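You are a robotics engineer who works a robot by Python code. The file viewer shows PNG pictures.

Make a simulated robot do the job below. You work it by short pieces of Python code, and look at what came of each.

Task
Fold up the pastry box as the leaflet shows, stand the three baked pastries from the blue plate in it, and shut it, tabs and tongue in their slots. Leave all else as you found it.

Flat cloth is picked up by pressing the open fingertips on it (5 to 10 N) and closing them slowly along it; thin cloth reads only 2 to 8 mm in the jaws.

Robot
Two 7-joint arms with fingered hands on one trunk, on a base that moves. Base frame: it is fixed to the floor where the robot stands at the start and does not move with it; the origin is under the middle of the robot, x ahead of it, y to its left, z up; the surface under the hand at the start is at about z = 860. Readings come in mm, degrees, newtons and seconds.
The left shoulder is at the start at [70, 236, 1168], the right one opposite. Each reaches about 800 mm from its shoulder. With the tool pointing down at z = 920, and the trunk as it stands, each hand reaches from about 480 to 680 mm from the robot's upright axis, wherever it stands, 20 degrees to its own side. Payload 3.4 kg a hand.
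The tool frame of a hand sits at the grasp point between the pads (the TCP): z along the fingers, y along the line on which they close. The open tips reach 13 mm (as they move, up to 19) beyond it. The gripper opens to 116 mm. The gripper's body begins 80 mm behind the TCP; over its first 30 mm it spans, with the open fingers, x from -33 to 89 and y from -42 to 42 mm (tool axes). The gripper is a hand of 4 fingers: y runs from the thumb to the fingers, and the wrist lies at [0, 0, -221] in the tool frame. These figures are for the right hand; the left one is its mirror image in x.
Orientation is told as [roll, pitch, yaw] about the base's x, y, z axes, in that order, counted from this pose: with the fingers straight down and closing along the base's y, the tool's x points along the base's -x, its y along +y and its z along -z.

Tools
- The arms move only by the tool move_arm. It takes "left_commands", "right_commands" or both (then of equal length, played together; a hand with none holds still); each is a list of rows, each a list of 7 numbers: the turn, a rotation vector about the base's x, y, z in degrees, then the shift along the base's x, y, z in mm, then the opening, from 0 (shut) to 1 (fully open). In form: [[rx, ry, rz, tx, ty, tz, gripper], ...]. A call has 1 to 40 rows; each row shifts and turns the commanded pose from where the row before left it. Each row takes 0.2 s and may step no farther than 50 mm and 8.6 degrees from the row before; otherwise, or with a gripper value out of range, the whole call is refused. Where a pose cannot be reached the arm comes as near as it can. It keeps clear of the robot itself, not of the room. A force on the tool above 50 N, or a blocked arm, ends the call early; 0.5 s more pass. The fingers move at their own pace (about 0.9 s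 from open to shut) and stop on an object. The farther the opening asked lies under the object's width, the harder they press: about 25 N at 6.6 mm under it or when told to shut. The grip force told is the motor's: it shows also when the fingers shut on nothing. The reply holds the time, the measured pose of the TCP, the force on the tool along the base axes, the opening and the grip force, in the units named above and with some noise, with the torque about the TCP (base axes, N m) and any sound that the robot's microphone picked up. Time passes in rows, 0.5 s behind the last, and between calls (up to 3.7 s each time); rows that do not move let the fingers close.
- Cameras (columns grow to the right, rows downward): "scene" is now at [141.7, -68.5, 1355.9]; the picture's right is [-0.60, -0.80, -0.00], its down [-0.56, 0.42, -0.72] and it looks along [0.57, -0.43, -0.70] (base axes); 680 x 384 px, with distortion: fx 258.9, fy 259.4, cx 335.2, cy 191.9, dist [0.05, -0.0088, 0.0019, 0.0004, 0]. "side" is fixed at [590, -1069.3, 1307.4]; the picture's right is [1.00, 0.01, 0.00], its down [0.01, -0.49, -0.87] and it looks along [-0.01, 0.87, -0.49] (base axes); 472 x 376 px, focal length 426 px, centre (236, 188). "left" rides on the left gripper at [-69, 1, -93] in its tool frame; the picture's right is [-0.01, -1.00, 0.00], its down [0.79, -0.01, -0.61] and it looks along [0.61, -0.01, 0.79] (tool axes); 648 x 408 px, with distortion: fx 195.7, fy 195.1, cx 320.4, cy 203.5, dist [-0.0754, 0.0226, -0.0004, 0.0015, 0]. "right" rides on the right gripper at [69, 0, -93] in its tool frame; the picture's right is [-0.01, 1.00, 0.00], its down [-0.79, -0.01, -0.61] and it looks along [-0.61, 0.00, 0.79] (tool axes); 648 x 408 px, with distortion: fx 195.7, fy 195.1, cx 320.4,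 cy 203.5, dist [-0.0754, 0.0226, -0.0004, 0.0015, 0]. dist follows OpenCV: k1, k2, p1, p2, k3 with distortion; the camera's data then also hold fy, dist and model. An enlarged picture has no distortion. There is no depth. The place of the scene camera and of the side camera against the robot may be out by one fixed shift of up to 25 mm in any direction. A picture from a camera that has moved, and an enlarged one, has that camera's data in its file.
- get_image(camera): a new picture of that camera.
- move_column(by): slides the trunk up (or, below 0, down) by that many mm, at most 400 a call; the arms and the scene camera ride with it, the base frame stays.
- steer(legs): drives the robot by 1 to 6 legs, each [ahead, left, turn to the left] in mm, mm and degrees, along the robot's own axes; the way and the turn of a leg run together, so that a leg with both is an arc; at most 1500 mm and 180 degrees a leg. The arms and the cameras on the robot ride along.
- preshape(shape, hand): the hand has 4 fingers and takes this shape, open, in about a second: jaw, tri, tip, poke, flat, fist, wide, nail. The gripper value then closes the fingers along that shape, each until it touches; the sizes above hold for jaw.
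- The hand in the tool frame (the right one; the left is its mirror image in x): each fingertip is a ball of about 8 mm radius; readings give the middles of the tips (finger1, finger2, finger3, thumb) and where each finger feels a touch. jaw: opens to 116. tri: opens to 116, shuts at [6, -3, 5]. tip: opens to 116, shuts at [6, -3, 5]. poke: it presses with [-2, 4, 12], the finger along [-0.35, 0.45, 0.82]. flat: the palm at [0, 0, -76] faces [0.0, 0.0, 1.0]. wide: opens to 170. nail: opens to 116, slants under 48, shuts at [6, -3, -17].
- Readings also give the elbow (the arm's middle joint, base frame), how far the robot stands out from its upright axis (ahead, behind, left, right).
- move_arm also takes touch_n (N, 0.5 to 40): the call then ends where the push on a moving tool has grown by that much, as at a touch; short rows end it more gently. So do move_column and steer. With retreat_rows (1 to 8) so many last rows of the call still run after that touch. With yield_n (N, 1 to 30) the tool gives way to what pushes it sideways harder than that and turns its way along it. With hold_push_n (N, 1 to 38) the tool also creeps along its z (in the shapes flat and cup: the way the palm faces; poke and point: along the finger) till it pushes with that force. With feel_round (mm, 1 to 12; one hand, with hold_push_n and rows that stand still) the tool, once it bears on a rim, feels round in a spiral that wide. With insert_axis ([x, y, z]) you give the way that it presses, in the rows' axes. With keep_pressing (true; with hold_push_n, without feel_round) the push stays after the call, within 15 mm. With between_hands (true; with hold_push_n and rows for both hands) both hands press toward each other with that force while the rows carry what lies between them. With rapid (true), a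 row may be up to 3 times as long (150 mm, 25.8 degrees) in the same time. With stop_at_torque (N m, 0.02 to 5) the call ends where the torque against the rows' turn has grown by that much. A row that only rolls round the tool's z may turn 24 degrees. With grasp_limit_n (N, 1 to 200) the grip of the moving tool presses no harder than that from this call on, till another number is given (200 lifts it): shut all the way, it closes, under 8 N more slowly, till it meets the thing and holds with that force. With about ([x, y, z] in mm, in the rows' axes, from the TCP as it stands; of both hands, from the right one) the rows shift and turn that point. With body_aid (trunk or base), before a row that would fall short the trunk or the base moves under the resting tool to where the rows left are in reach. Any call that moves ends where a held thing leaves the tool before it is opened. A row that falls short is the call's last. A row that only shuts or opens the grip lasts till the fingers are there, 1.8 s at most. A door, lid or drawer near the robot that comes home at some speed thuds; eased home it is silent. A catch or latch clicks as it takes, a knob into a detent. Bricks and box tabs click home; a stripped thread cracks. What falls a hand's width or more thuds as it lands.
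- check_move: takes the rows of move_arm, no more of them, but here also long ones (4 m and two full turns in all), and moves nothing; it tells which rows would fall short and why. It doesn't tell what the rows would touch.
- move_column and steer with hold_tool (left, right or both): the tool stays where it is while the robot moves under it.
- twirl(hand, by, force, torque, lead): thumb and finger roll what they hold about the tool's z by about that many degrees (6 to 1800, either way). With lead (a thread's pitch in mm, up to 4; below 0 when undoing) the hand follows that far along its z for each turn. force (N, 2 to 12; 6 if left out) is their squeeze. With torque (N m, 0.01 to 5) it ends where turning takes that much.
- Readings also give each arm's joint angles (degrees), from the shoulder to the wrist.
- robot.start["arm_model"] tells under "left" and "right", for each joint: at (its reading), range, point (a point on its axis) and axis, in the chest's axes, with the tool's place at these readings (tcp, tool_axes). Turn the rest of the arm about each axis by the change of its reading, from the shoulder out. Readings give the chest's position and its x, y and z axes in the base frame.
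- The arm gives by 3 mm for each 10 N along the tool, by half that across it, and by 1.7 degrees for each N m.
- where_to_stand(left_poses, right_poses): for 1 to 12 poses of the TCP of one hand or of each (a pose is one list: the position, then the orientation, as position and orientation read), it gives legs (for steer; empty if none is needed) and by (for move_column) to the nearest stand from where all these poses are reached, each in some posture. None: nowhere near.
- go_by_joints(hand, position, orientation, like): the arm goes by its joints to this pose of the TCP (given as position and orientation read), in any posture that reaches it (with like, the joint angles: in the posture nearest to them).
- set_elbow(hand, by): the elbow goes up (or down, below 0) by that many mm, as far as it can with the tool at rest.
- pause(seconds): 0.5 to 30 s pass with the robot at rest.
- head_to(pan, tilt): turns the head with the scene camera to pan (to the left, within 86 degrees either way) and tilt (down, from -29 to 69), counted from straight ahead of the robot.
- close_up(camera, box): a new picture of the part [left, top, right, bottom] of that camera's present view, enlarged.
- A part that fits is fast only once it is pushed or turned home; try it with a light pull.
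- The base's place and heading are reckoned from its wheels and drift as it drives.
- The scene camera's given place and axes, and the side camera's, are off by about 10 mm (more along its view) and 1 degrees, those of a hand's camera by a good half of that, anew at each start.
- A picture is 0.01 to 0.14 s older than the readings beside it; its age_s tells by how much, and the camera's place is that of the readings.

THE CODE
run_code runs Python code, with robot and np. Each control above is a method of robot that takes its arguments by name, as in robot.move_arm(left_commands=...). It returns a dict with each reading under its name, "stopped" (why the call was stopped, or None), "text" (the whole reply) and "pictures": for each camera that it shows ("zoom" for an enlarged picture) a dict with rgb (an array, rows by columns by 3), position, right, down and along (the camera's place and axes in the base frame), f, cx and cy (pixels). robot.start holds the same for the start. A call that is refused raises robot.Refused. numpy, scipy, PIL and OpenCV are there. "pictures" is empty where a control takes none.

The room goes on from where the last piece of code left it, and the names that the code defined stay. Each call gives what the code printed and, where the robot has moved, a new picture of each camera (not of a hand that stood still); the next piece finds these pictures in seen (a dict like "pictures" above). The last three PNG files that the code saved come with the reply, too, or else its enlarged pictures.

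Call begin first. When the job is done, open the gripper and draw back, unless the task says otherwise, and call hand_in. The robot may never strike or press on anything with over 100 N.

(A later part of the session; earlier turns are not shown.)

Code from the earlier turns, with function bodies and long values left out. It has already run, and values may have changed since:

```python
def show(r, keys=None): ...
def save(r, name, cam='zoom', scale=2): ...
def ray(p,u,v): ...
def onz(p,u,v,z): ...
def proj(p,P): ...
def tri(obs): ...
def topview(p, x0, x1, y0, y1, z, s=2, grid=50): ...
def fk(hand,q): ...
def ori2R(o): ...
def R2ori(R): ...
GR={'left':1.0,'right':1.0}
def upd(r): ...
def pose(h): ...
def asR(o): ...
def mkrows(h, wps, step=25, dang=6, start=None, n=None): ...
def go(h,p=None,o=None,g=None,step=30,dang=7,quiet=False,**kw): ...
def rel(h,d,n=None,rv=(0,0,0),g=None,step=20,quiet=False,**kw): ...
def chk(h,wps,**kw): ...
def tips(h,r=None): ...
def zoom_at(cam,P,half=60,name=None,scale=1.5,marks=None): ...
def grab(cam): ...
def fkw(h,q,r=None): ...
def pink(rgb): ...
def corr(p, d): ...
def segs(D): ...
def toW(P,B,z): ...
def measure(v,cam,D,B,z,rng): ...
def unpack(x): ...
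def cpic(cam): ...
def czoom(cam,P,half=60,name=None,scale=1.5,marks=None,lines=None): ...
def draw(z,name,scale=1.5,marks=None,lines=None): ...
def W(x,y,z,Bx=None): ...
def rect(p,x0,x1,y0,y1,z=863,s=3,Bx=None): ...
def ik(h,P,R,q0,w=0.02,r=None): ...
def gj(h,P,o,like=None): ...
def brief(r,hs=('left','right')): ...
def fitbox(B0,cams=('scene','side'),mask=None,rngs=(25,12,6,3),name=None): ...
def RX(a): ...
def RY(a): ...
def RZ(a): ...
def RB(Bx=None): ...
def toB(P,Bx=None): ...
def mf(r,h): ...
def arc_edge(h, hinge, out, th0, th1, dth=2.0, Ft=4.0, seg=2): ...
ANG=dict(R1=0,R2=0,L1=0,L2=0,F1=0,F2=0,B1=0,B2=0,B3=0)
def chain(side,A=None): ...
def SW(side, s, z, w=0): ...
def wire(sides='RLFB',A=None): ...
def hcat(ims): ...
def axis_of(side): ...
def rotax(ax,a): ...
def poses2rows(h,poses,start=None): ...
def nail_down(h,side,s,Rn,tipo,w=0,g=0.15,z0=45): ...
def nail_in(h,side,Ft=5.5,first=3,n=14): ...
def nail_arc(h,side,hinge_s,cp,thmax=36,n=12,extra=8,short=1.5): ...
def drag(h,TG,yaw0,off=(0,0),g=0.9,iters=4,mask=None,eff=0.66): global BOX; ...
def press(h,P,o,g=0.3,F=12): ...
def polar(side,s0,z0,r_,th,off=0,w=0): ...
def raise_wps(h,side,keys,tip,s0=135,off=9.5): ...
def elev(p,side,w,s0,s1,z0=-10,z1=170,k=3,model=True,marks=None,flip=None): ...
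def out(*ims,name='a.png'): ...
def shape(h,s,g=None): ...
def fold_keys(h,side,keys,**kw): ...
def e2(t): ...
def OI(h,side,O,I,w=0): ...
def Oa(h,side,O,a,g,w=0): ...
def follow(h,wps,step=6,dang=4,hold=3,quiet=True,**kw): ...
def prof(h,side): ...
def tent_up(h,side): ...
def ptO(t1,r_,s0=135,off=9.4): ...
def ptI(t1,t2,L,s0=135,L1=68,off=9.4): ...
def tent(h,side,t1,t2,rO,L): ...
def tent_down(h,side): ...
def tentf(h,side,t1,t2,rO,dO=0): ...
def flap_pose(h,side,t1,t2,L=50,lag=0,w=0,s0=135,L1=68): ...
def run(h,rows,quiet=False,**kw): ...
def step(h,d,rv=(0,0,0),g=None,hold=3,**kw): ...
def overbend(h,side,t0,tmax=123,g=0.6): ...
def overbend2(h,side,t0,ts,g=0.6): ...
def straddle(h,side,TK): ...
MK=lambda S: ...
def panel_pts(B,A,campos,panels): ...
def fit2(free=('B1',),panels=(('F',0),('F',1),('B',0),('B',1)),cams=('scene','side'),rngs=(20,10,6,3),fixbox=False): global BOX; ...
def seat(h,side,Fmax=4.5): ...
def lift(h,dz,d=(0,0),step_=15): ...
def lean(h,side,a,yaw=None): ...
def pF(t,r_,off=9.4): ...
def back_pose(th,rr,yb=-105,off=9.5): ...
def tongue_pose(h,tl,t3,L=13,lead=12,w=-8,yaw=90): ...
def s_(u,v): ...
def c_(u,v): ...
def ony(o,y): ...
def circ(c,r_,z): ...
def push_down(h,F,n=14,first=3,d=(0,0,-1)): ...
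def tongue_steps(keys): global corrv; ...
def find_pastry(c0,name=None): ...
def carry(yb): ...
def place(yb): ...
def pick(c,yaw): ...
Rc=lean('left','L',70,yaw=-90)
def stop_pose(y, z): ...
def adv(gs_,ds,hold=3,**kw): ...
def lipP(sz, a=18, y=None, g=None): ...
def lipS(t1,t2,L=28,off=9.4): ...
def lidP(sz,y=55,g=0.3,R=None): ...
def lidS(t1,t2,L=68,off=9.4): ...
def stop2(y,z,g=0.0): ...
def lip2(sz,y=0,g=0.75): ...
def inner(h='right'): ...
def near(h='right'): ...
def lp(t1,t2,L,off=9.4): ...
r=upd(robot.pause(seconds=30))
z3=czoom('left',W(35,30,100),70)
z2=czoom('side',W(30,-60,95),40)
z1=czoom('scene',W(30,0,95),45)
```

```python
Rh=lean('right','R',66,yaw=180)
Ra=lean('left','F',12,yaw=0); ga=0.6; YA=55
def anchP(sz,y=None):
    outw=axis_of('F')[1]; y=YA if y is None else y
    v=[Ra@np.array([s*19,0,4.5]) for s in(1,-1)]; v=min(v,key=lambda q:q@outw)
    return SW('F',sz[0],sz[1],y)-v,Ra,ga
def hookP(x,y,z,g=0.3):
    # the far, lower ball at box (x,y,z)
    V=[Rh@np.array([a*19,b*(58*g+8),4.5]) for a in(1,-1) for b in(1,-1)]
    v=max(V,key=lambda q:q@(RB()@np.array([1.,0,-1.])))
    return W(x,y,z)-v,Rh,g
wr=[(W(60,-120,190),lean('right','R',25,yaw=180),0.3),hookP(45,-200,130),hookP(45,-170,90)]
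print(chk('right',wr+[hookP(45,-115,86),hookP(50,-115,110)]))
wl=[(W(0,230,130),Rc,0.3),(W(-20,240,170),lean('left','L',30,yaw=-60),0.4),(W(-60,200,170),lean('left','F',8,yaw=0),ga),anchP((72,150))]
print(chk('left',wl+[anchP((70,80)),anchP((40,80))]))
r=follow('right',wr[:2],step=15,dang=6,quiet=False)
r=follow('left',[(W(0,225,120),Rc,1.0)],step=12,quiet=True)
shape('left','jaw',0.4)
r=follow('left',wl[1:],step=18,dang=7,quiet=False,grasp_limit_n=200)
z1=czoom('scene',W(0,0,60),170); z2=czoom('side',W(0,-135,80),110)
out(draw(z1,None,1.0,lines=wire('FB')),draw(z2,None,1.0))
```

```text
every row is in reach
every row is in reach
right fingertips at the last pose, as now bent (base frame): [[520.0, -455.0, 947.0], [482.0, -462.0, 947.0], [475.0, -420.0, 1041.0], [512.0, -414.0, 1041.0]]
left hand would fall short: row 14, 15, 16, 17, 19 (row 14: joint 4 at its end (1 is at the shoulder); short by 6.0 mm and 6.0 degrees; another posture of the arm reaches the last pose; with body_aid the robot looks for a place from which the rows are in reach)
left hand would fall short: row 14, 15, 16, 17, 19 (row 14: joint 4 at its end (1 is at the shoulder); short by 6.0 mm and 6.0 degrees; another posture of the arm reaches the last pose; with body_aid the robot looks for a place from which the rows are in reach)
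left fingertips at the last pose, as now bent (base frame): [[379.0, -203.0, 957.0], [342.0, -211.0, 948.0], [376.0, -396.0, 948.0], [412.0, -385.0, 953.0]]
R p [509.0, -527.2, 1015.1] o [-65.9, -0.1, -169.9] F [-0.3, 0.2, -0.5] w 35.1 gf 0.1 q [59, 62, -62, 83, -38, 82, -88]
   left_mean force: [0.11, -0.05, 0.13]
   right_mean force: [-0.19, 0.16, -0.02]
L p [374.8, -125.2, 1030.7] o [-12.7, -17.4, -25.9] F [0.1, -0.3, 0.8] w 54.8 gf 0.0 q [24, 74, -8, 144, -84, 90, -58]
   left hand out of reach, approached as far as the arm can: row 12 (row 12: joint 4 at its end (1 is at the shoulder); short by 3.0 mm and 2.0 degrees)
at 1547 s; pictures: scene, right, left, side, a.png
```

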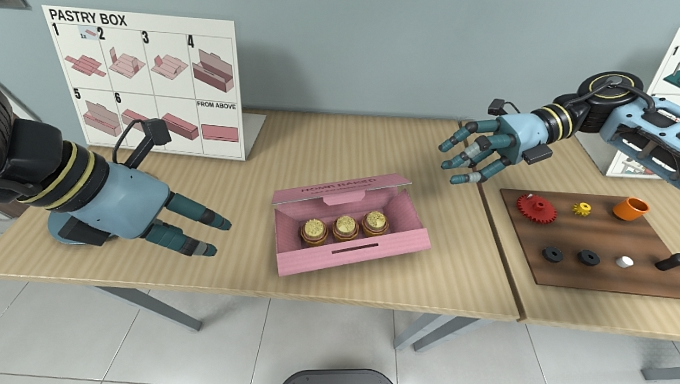

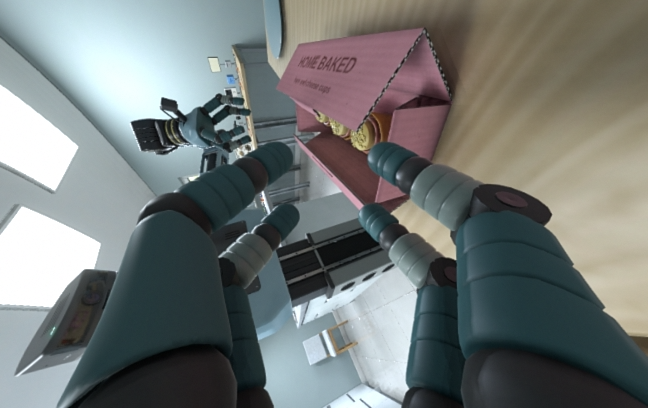

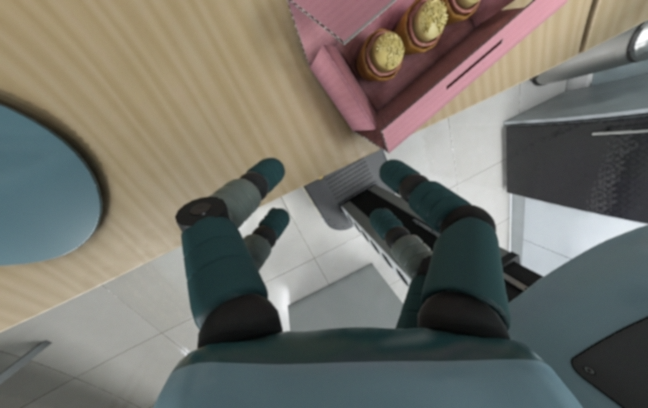

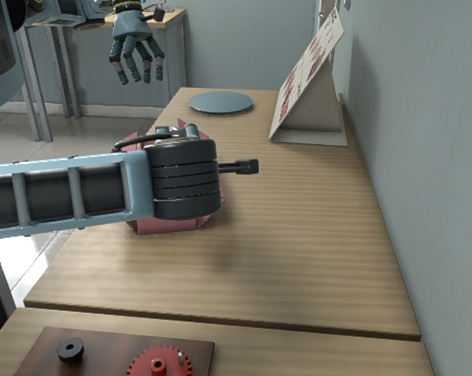

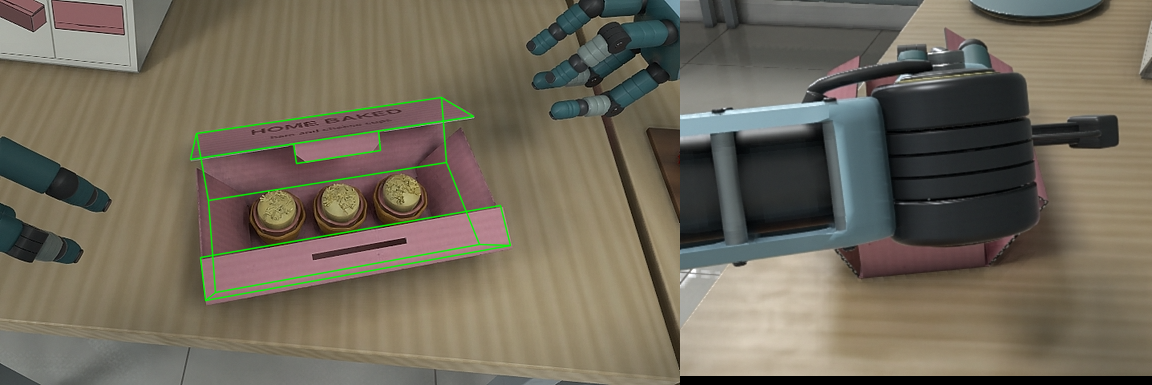

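```python
wl=[(W(-20,190,175),lean('left','F',0,yaw=-15),0.5),(W(-40,100,170),lean('left','F',4,yaw=0),ga),anchP((70,140)),anchP((70,100))]
t=chk('left',wl+[anchP((70,78)),anchP((40,78))]); print(t)
if t.startswith('every row'):
    r=follow('left',wl,step=15,dang=6,quiet=False)
    print(inner('left'))
z1=czoom('scene',W(0,0,60),150); z3=czoom('left',W(-60,55,70),200)
out(draw(z1,None,1.0,lines=wire('FB')),draw(z3,None,1.0,lines=wire('FB')))
```

```text
every row is in reach
every row is in reach
left fingertips at the last pose, as now bent (base frame): [[394.0, -258.0, 938.0], [357.0, -264.0, 930.0], [370.0, -335.0, 930.0], [406.0, -328.0, 938.0]]
L p [351.9, -303.6, 960.3] o [0.3, -12.1, 10.5] F [-0.5, -0.3, -1.4] w 67.7 gf 0.0 q [86, 22, -90, 130, -104, 97, 28]
   left_mean force: [0.17, 0.18, -0.15]
   right_mean force: [-0.04, 0.14, -0.09]
[69.  99.6]
at 1553 s; pictures: scene, left, side, a.png
```

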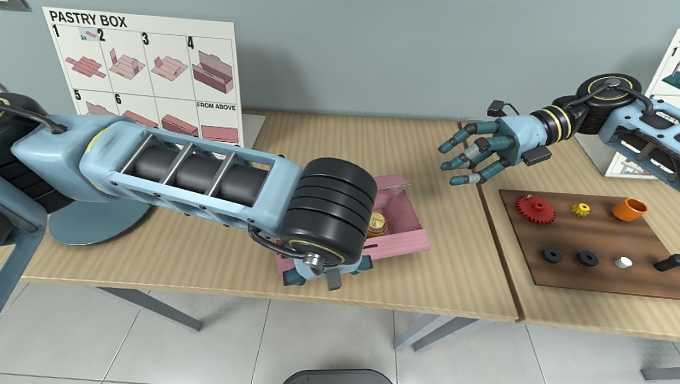

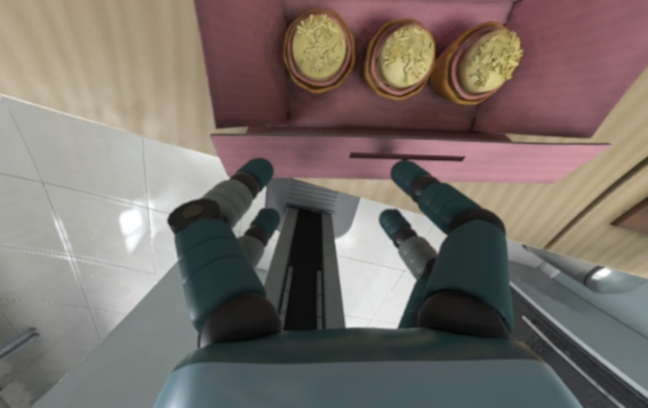

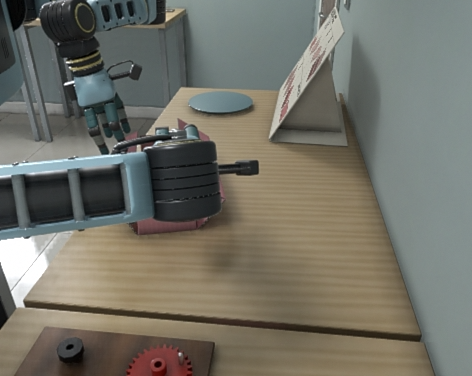

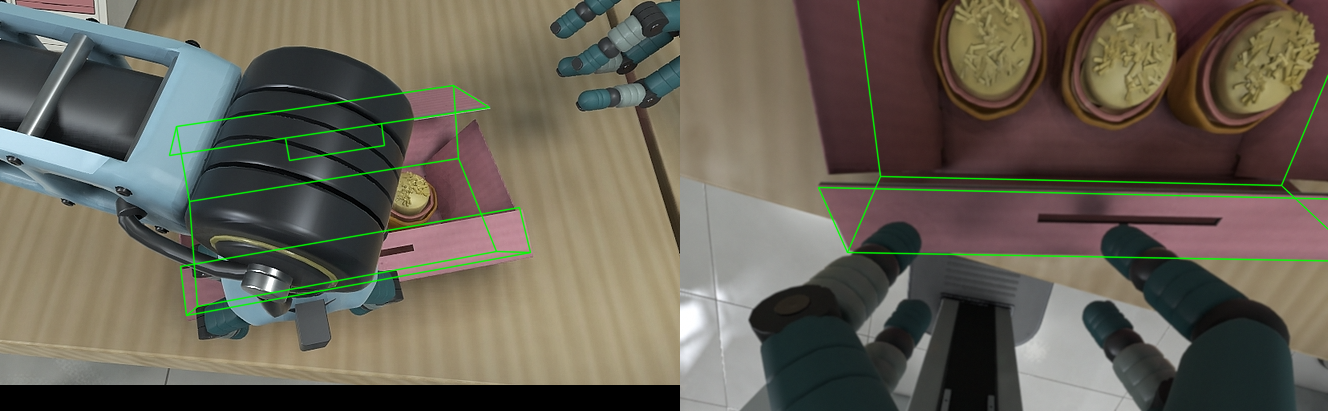

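```python
r=follow('right',[hookP(45,-200,230)],step=15,quiet=True)
print(lipS(64,91,15.5).round(1))
r=follow('left',[anchP((73.5,84))],step=5,hold=2)
for sz in ((73,80),(71.5,78),(69,77.5),(65,78.3)):
    r=follow('left',[anchP(sz)],step=1.5,hold=3)
    print(sz,inner('left'),'L',(mf(r,'left')@RB()).round(1),r.get('left_touch'))
    if r['stopped'] or np.linalg.norm(mf(r,'left'))>13: break
ANG.update(F1=70,F2=101)
z2=czoom('side',W(-10,-135,70),70); z3=czoom('left',W(-60,55,70),200)
out(elev(z2,'B',-135,-110,110,z1=130,k=3.6,marks=tips('left')),draw(z3,None,1.0,lines=wire('FB')))
```

```text
[73.3 80.8]
(73, 80) [72.7 79.3] L [ 0.1 -0.1  0.7] [[-23.3, 47.0, 13.1], None, None, None]
(71.5, 78) [72.2 78. ] L [-0.6  0.6  2.5] [None, None, None, [-23.2, -46.5, 12.9]]
(69, 77.5) [68.8 77.9] L [-0.7  0.   3.2] [[-23.2, 47.0, 12.8], None, None, [-22.1, -48.0, 13.0]]
(65, 78.3) [66.  78.3] L [-2.1 -1.   5.6] [[-14.5, 46.7, 12.2], None, None, [-13.8, -47.0, 13.2]]
at 1562 s; pictures: scene, right, left, side, a.png
```

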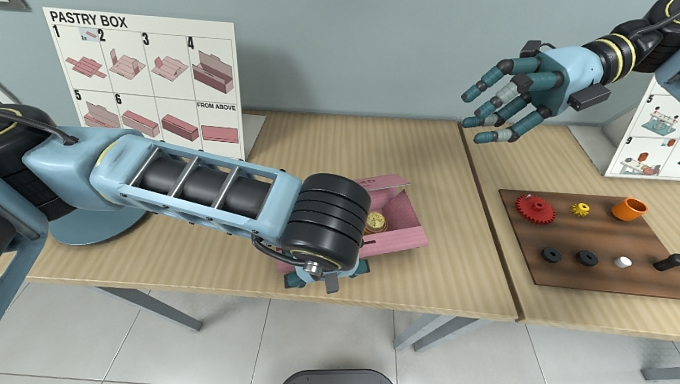

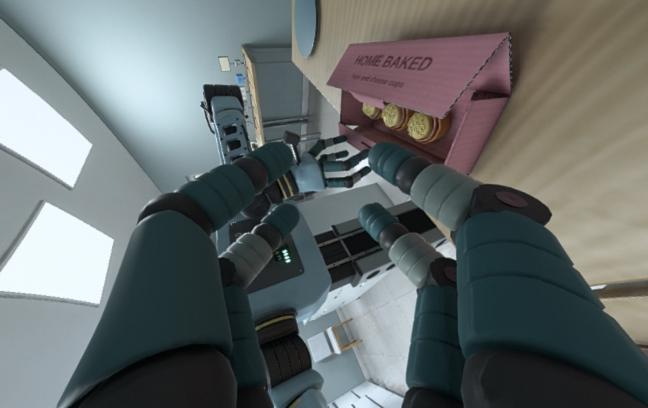

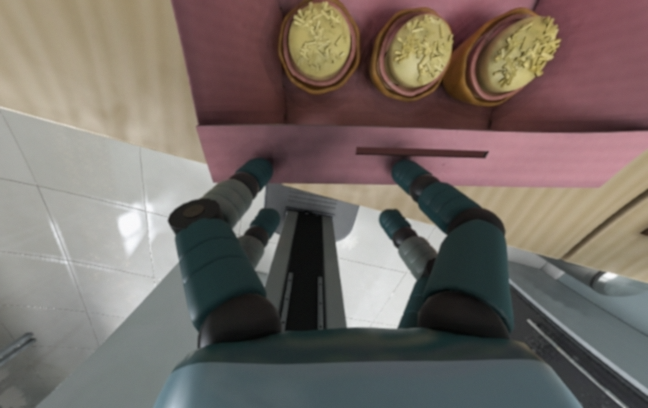

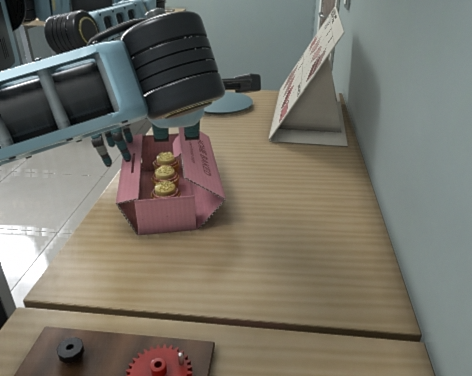

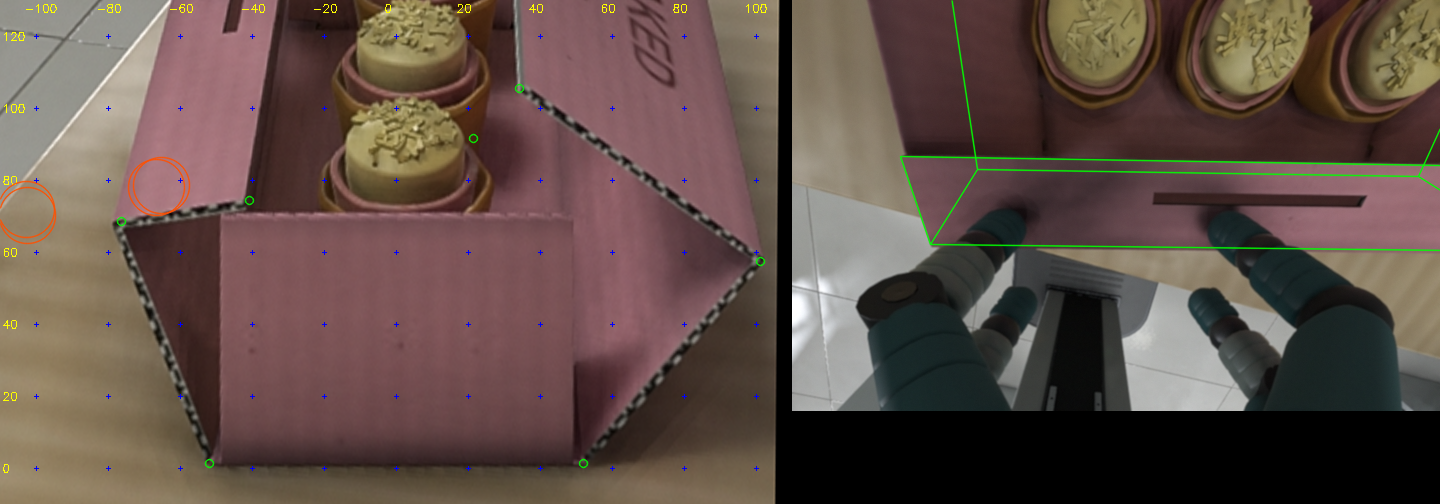

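```python
ex=RB()@np.array([1.,0,0])
def slide(h,dx,dz,n,F,hold=3,keep=False):
    d=ex*dx/n+[0,0,dz/n]; g=GR[h]
    kw=dict(hold_push_n=F); 
    if keep: kw['keep_pressing']=True
    r=run(h,[[0,0,0,float(d[0]),float(d[1]),float(d[2]),g]]*n+[[0,0,0,0,0,0,g]]*hold,quiet=True,**kw); return r
for dx,dz in ((7,1.2),(7,0.8),(6,0.3)):
    r=slide('left',dx,dz,6,8)
    print(inner('left'),'L',(mf(r,'left')@RB()).round(1),r.get('left_touch'))
    if r['stopped']: break
ANG.update(F1=85,F2=95)
z2=czoom('side',W(-10,-135,70),70); z3=czoom('left',W(-40,55,70),200)
out(elev(z2,'B',-135,-110,110,z1=130,k=3.6,marks=tips('left')),draw(z3,None,1.0,lines=wire('FB')))
```

```text
[59.3 81.2] L [-3.  -0.9  7.7] [[-15.0, 47.9, 13.4], None, None, [-14.4, -46.9, 12.9]]
[52.5 80.9] L [-2.1  0.2  6.3] [[-14.3, 47.1, 12.7], None, None, [-14.6, -46.3, 12.4]]
[45.9 81.5] L [-2.2  0.4  8.2] [[-13.6, 47.0, 13.0], None, None, [-13.9, -48.2, 13.0]]
at 1569 s; pictures: scene, left, side, a.png
```

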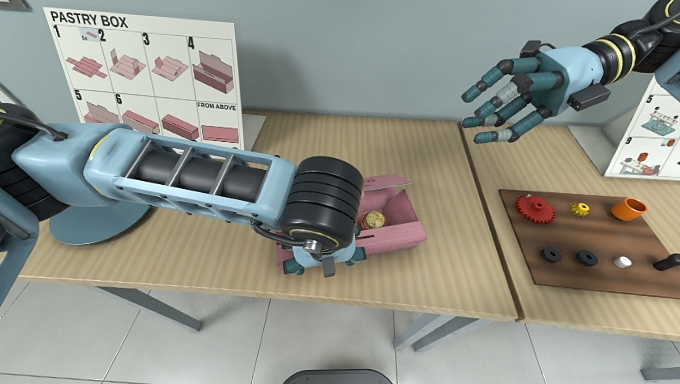

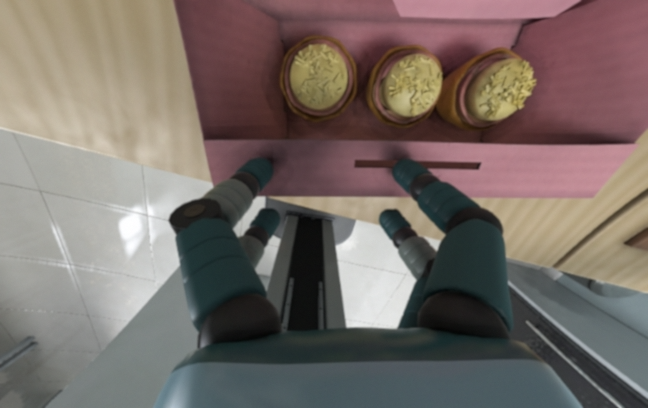

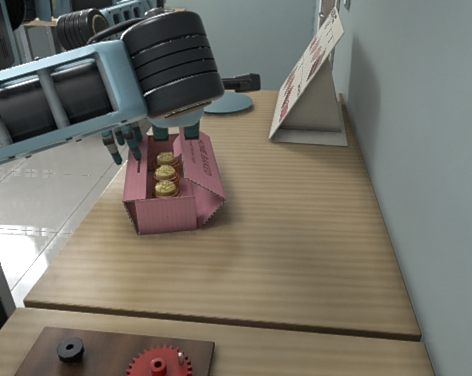

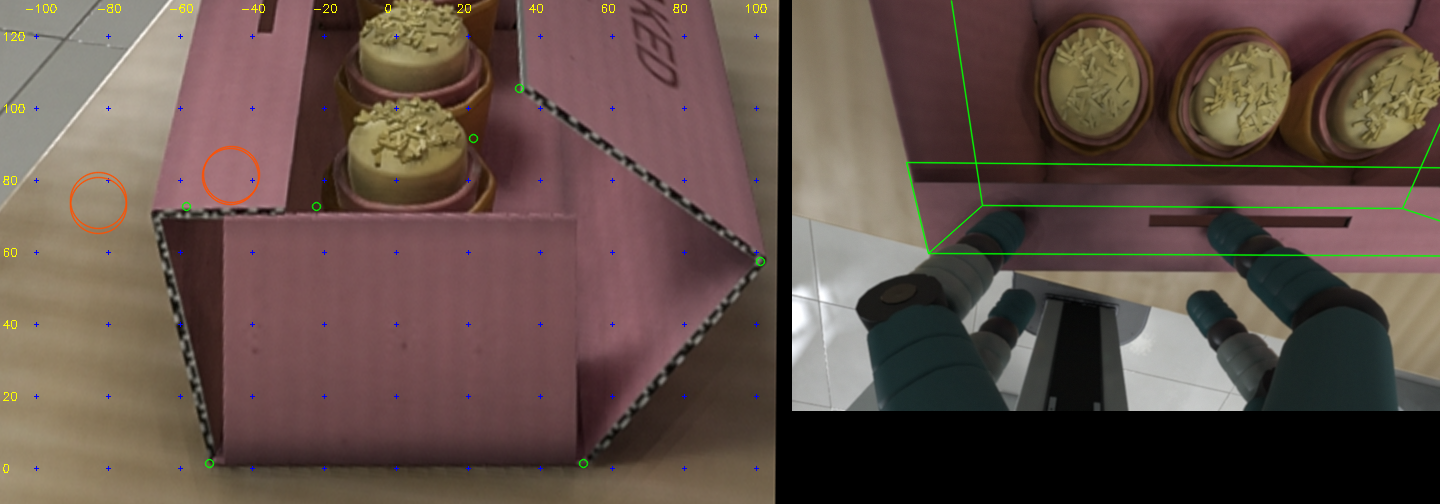

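```python
for sz in ((50,82),(56,83.5),(60,87),(64,95),(72,100)):
    r=follow('left',[anchP(sz)],step=1.8,hold=1)
    if r['stopped']: r=follow('left',[anchP(sz)],step=1.8,hold=1)
r=run('left',[[0,0,0,0,0,0,ga]]*3,quiet=True)
ANG.update(F1=64,F2=91)
Vs=fit2(free=('B1','F1','F2','B2'),rngs=(8,5,3),cams=('side','left','right'))
z2=czoom('side',W(-10,-135,70),70); z3=czoom('left',W(-60,55,70),200)
out(elev(z2,'B',-135,-110,110,z1=130,k=3.6,marks=tips('left')),draw(z3,None,1.0,lines=wire('FB')))
print(inner('left'), lipS(ANG['F1'],ANG['F2'],5).round(1))
```

```text
box [ 451.1 -340.4   10.1] {'B1': 47.1, 'F1': 68.7, 'F2': 93.2, 'B2': 99.9} n 90 med 0.56
[74.5 98.8] [76.1 78.6]
at 1576 s; pictures: scene, left, side, a.png
```

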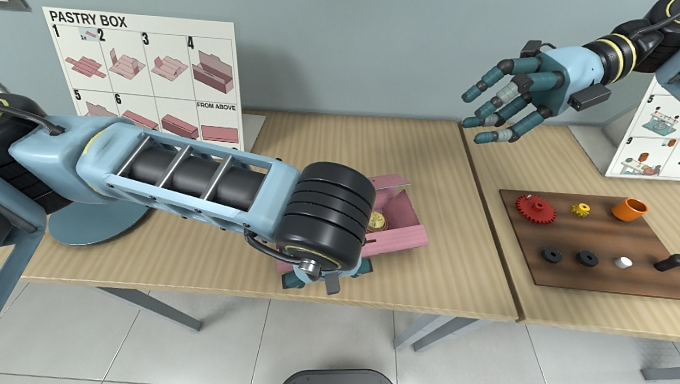

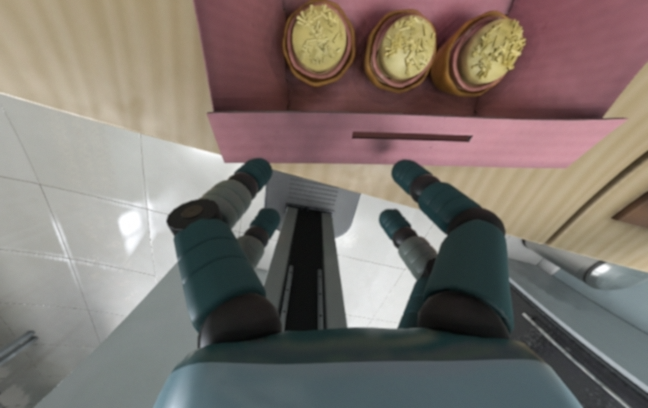

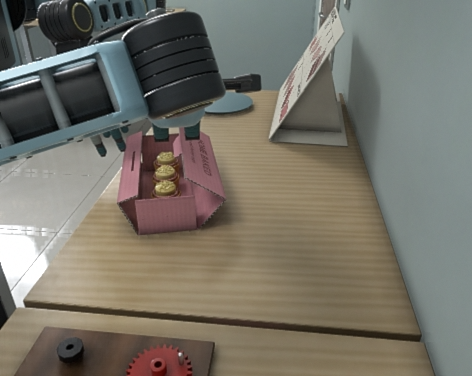

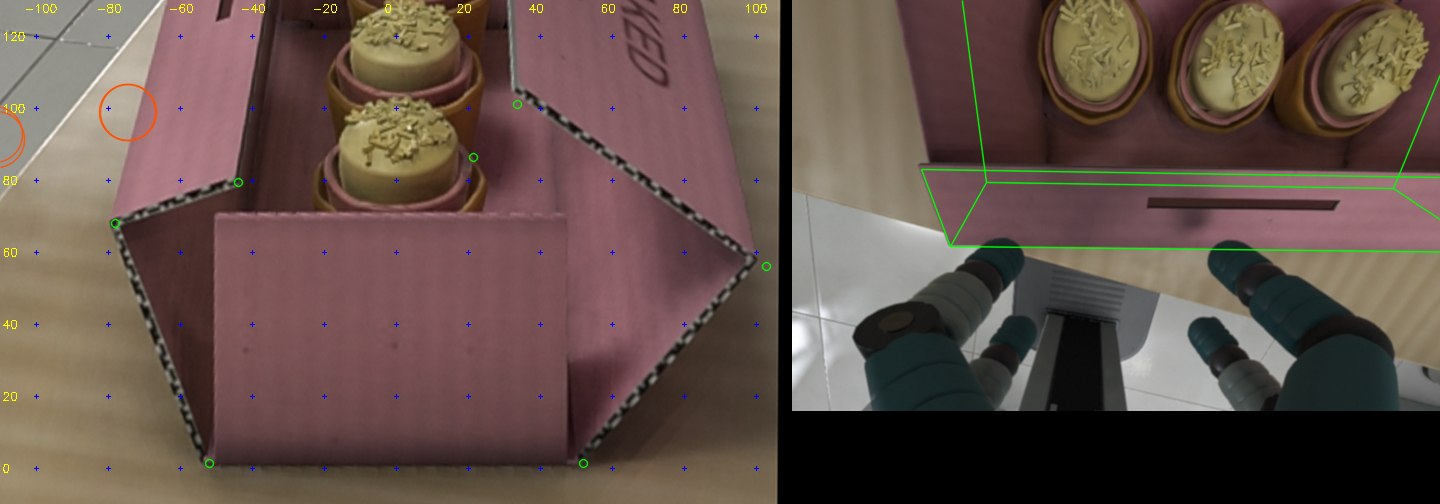

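```python
BOX=np.array([449.2,-340.7,10.15]); ANG.update(F1=69.5,F2=90.5,B1=48.8,B2=95.5)
r=follow('left',[anchP((75,85)),anchP((74,80.5))],step=3,hold=2); print(inner('left'))
r=run('left',[[0,0,0,0,0,0,ga]]*6,quiet=True,hold_push_n=6); print(inner('left'),(mf(r,'left')@RB()).round(1))
for dx,dz,F in ((6,1.3,8),(7,1.0,10),(7,0.6,10)):
    r=slide('left',dx,dz,6,F)
    print(inner('left'),'L',(mf(r,'left')@RB()).round(1),r.get('left_touch'))
    if r['stopped']: break
ANG.update(F1=85,F2=95)
z2=czoom('side',W(-10,-135,70),70); z3=czoom('left',W(-40,55,70),200)
out(elev(z2,'B',-135,-110,110,z1=130,k=3.6,marks=tips('left')),draw(z3,None,1.0,lines=wire('FB')))
```

```text
[73.9 80.3]
[73.3 78.5] [-1.   0.5  2.9]
[67.8 79.7] L [-2.3  1.   7.8] [[-15.9, 46.2, 13.4], None, None, [-16.2, -47.0, 11.4]]
[61.6 81.4] L [-2.8  0.2  9.5] [[-15.5, 48.3, 13.4], None, None, [-15.1, -47.5, 13.5]]
[56.  81.4] L [-2.   0.2 10. ] [[-15.4, 46.7, 12.6], None, None, [-16.2, -47.2, 12.6]]
at 1586 s; pictures: scene, left, side, a.png
```

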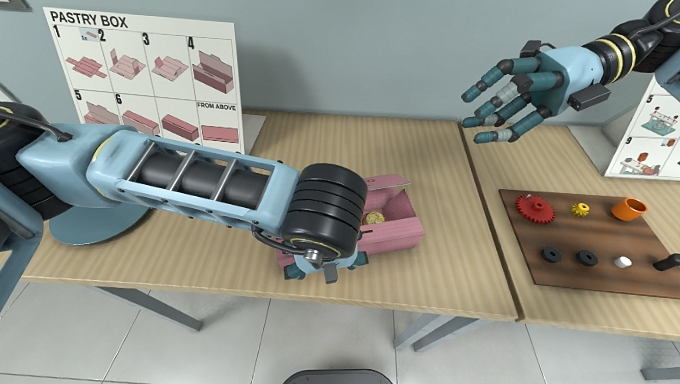

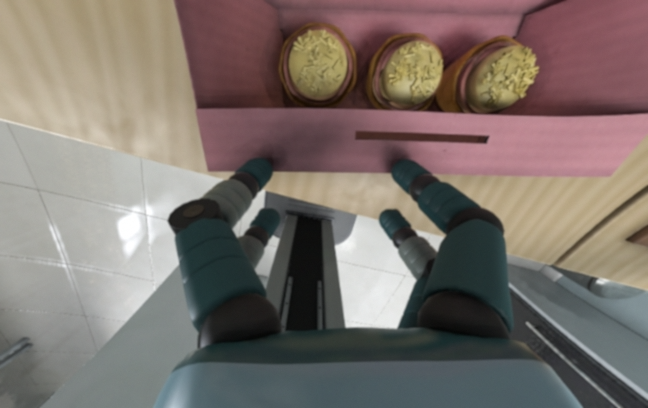

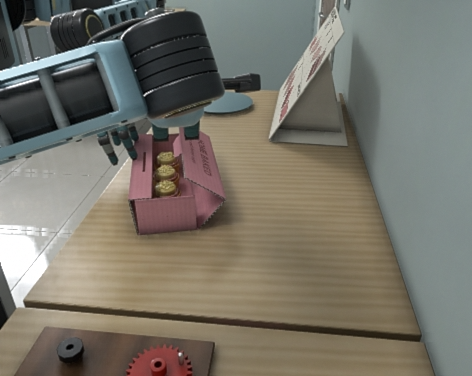

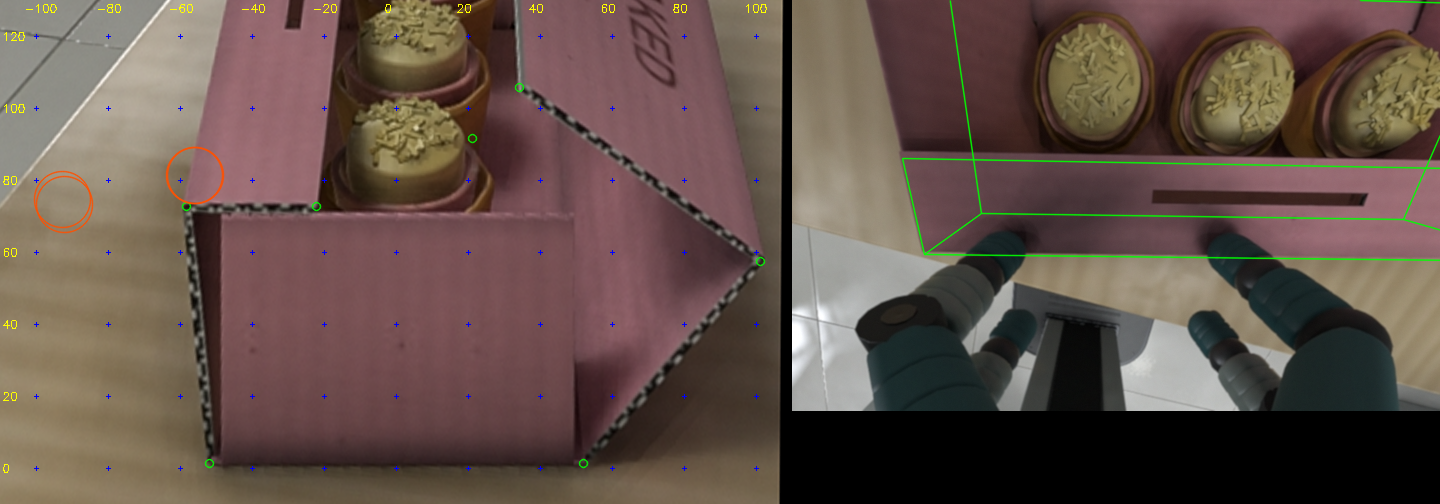

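```python
r=slide('left',4,0.1,4,10); print(inner('left'),'L',(mf(r,'left')@RB()).round(1))
r=slide('left',3.5,0,4,10,hold=4,keep=True); print(inner('left'),'L',(mf(r,'left')@RB()).round(1))
ANG.update(F1=91,F2=90)
z2=czoom('side',W(-10,-135,70),70); z3=czoom('left',W(-40,55,70),200)
out(elev(z2,'B',-135,-110,110,z1=130,k=3.6,marks=tips('left')),draw(z3,None,1.0,lines=wire('FB')))
```

```text
[50.8 82.3] L [-1.6 -0.5  9. ]
[46.9 80.9] L [-1.9 -1.   9.5]
at 1589 s; pictures: scene, left, side, a.png
```

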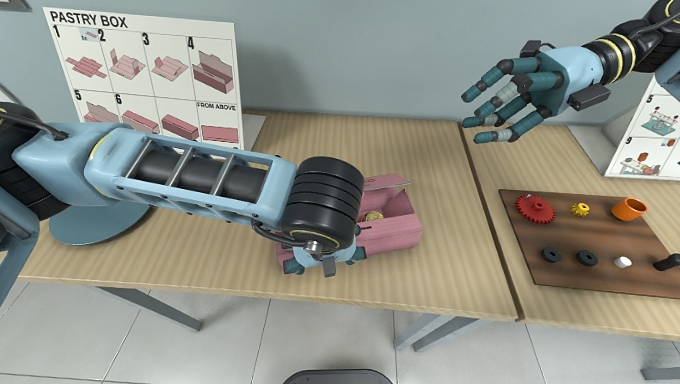

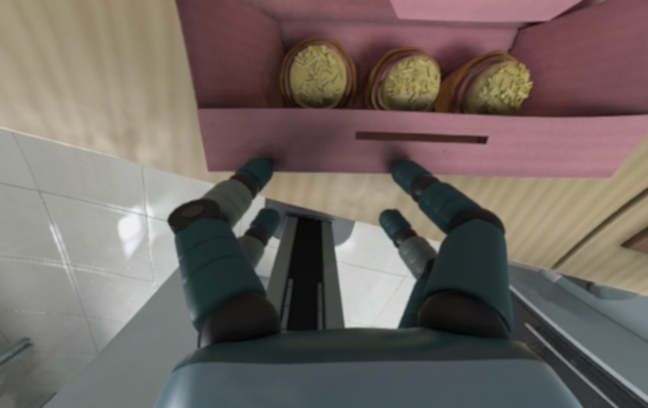

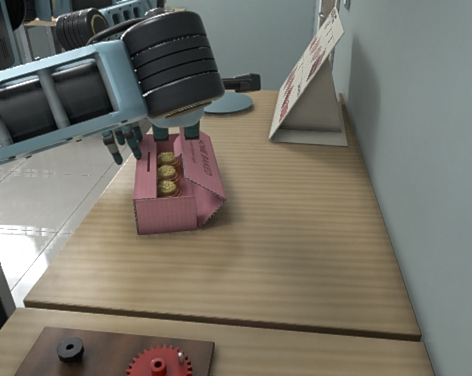

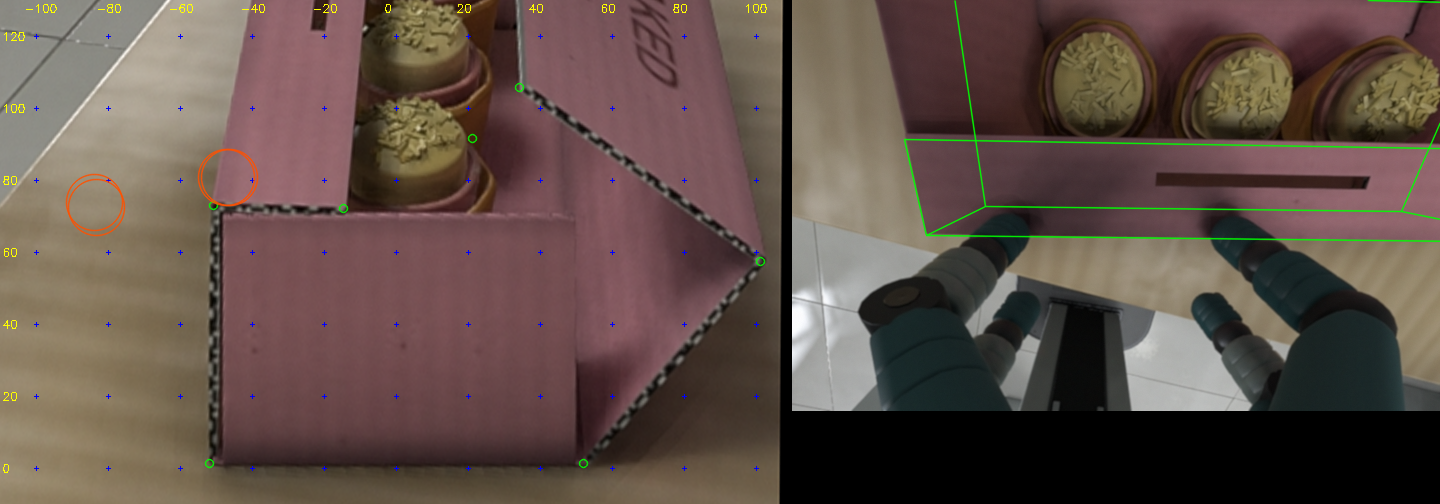

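```python
Rh=lean('right','R',66,yaw=180)
wps=[hookP(38,-185,120),hookP(38,-165,86)]
t=chk('right',wps+[hookP(38,-116,86),hookP(56,-116,110)])
r=follow('right',wps,step=10,quiet=False)
print(toB(tips('right')).round(1).tolist())
p=cpic('right'); z3=czoom('right',W(50,-135,70),180)
out(elev(z3,'B',-135,-20,120,z1=140,k=3.6,marks=tips('right')),draw(z3,None,1.2,lines=wire('FB')))
```

```text
every row is in reach
R p [497.2, -493.7, 971.3] o [-66.1, 0.0, -169.8] F [0.3, -0.8, 0.3] w 35.1 gf 0.0 q [52, 60, -62, 87, -41, 76, -91]
   left_mean force: [-1.08, -0.43, 9.29]
   left_still pressing with: 10
   left_touch: [[-16.0, 46.2, 12.9], -, -, [-15.7, -48.2, 12.7]]
   right_mean force: [-0.05, 0.1, -0.15]
[[39.0, -165.1, 85.0], [2.3, -164.6, 86.2], [1.0, -144.4, 132.7], [39.2, -145.3, 133.9]]
at 1594 s; pictures: scene, right, side, a.png
```

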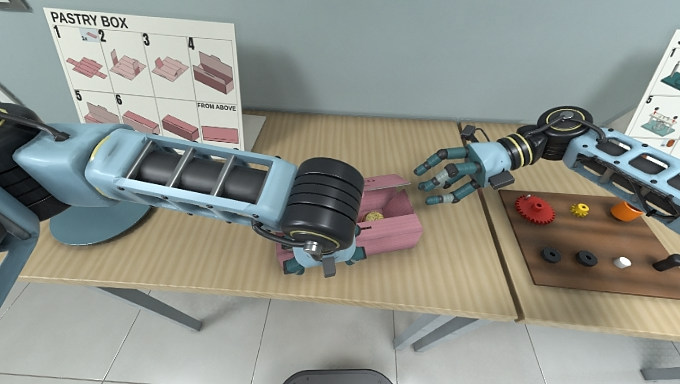

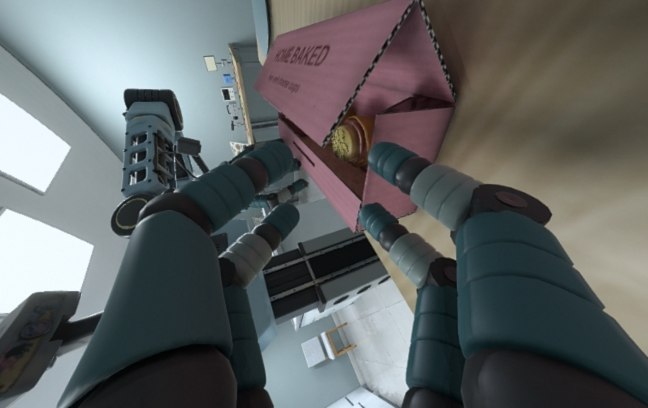

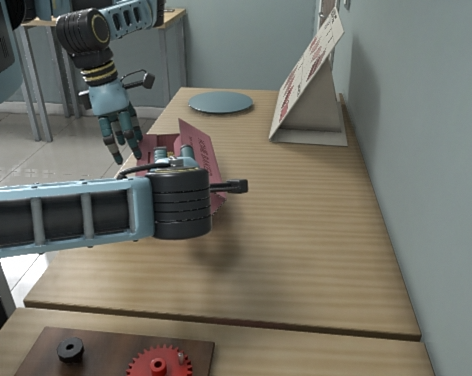

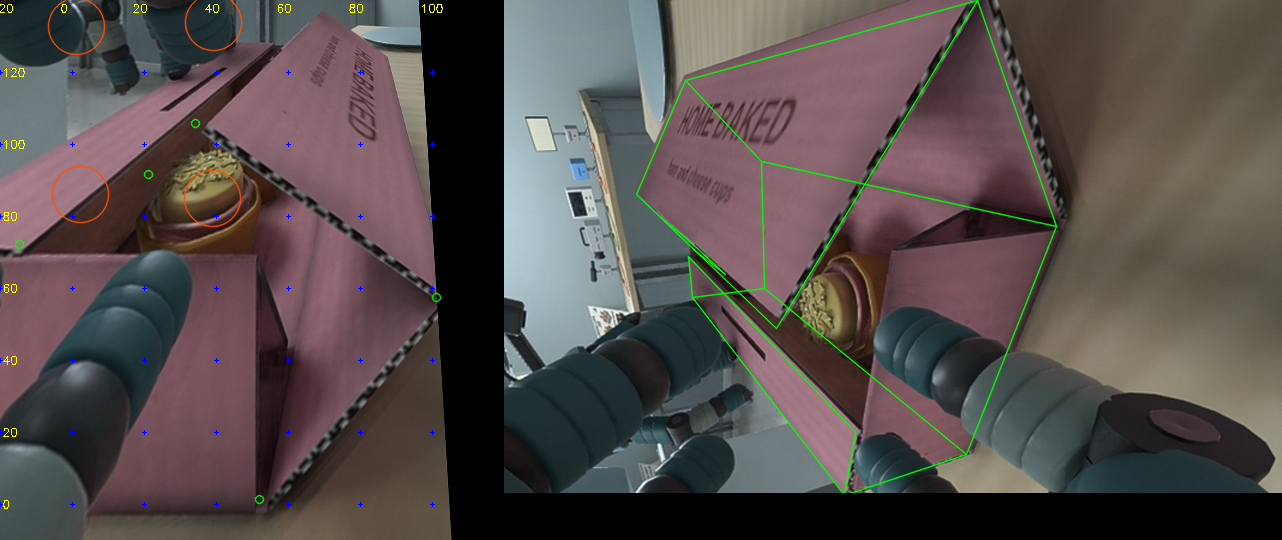

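```python
r=follow('right',[hookP(39,-118,85.5)],step=6,hold=2); print(r['stopped'],r.get('right_touch'),(mf(r,'right')@RB()).round(1))
for x,zz in ((43,92),(47,98),(52,104)):
    r=follow('right',[hookP(x,-118,zz)],step=2,hold=2); print(toB(tips('right'))[0].round(1),r.get('right_touch'),(mf(r,'right')@RB()).round(1))
z3=czoom('right',W(60,-135,90),260); im1=elev(z3,'B',-135,0,120,z1=140,k=3.6,marks=tips('right'))
r=upd(robot.pause(seconds=1.5))
r=follow('right',[hookP(44,-118,92),hookP(39,-118,85.5)],step=2.5,hold=1)
if r['stopped']: r=follow('right',[hookP(39,-118,85.5)],step=2.5,hold=1)
r=follow('right',[hookP(38,-165,86),hookP(45,-200,130),hookP(45,-200,235)],step=10,hold=2)
z2=czoom('side',W(10,-135,70),70)
out(im1,elev(z2,'B',-135,-70,120,z1=140,k=3.6))
```

```text
None None [ 0.3  0.3 -0. ]
[  43.4 -118.3   89.9] None [ 0.1 -0.2 -0.3]
[  46.2 -117.4   96.5] None [-0.2  0.1 -0.4]
[  54.1 -118.6  104.6] [[25.3, 27.8, -12.4], None, None, None] [-0.1 -0.4 -0.7]
at 1611 s; pictures: scene, right, side, a.png
```

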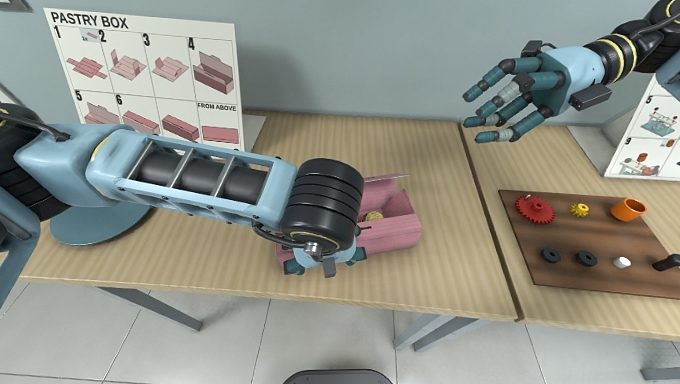

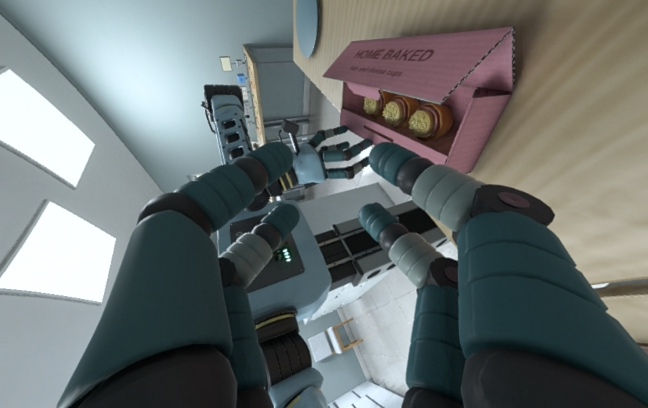

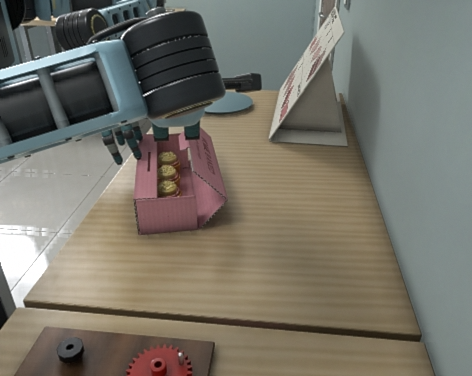

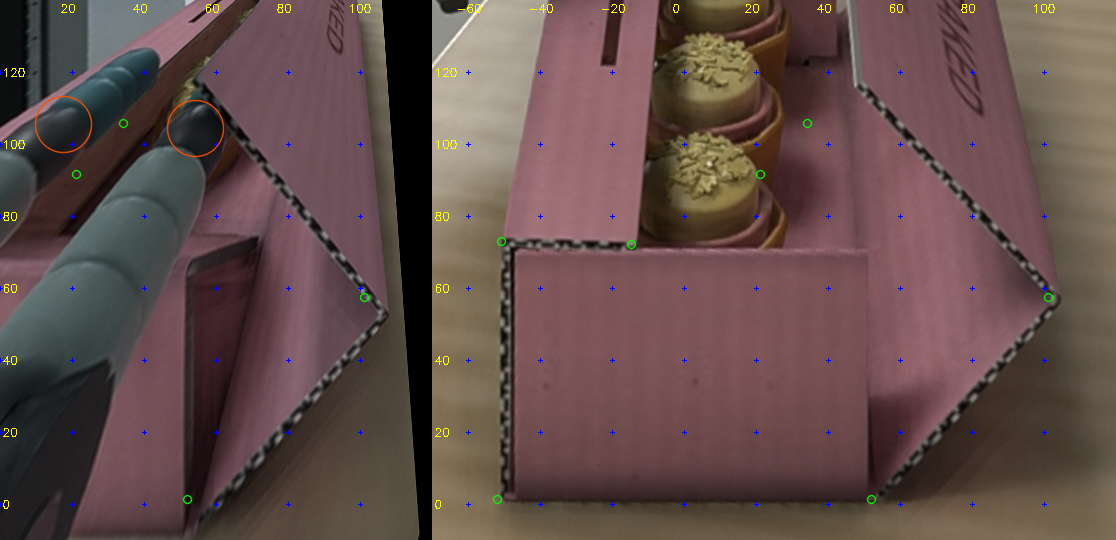

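```python
ANG.update(B1=48.3,B2=85,F1=90.5,F2=89.5)
Rl=RB()@ori2R([0,0,180]); Y0=-10
def cp(t1,dx=10.3,dz=-4): return lidP((52+74.5*np.cos(np.radians(t1))+dx,1.5+74.5*np.sin(np.radians(t1))+dz),Y0,0.75)
wps=[(W(90,-150,215),lean('right','R',30,yaw=180),0.5),lidP((120,150),-50,0.75),lidP((120,100),Y0,0.75),cp(48.3,16)]
t=chk('right',wps+[cp(60),cp(90)])
if t.startswith('every row'):
    r=follow('right',wps,step=14,dang=6,quiet=False); print(near())
    for t1 in (52,58,64,70,76):
        r=follow('right',[cp(t1)],step=2.5,hold=2)
        print(t1,near(),'R',(mf(r,'right')@RB()).round(1),'L',(mf(r,'left')@RB()).round(1),r.get('right_touch'))
        if r['stopped'] or np.linalg.norm(mf(r,'right'))>7: break
    ANG.update(B1=t1)
z2=czoom('side',W(10,-135,70),70); z3=czoom('left',W(-20,10,80),160)
out(elev(z2,'B',-135,-70,120,z1=140,k=3.6,marks=tips('right')),draw(z3,None,1.3,lines=wire('FB')))
```

```text
every row is in reach
R p [585.0, -326.5, 918.3] o [-0.1, 0.4, -169.6] F [0.7, -1.0, -0.1] w 87.0 gf 0.1 q [84, 6, -90, 60, -96, 86, -46]
   left_mean force: [-1.14, -0.63, 9.39]
   left_still pressing with: 10
   left_touch: [[-18.3, 46.8, 12.6], -, -, [-17.3, -46.3, 13.3]]
   right_mean force: [-0.07, 0.17, -0.19]
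[117.6  53.3]
52 [109.7  54.8] R [0.2 0.2 0.4] L [-1.6  0.2  8.9] [None, None, [-26.1, -52.9, 0.8], None]
58 [102.6  62.3] R [0.  0.2 0. ] L [-1.1 -0.5  9. ] [None, [-25.4, 50.2, 2.8], None, None]
64 [93.5 63.9] R [ 0.9 -0.5  0.1] L [-1.8 -0.2  8.4] [None, None, [-25.4, -52.3, 1.1], None]
70 [88.1 68.8] R [ 0.8  0.4 -0.3] L [-2.3 -0.1  8.9] [None, None, [-26.2, -52.1, 1.7], None]
76 [80.5 70.1] R [1.  0.8 0.2] L [-2.6 -1.3  9. ] [None, [-26.0, 51.9, 2.0], [-26.1, -51.9, 2.2], None]
at 1625 s; pictures: scene, right, left, side, a.png
```

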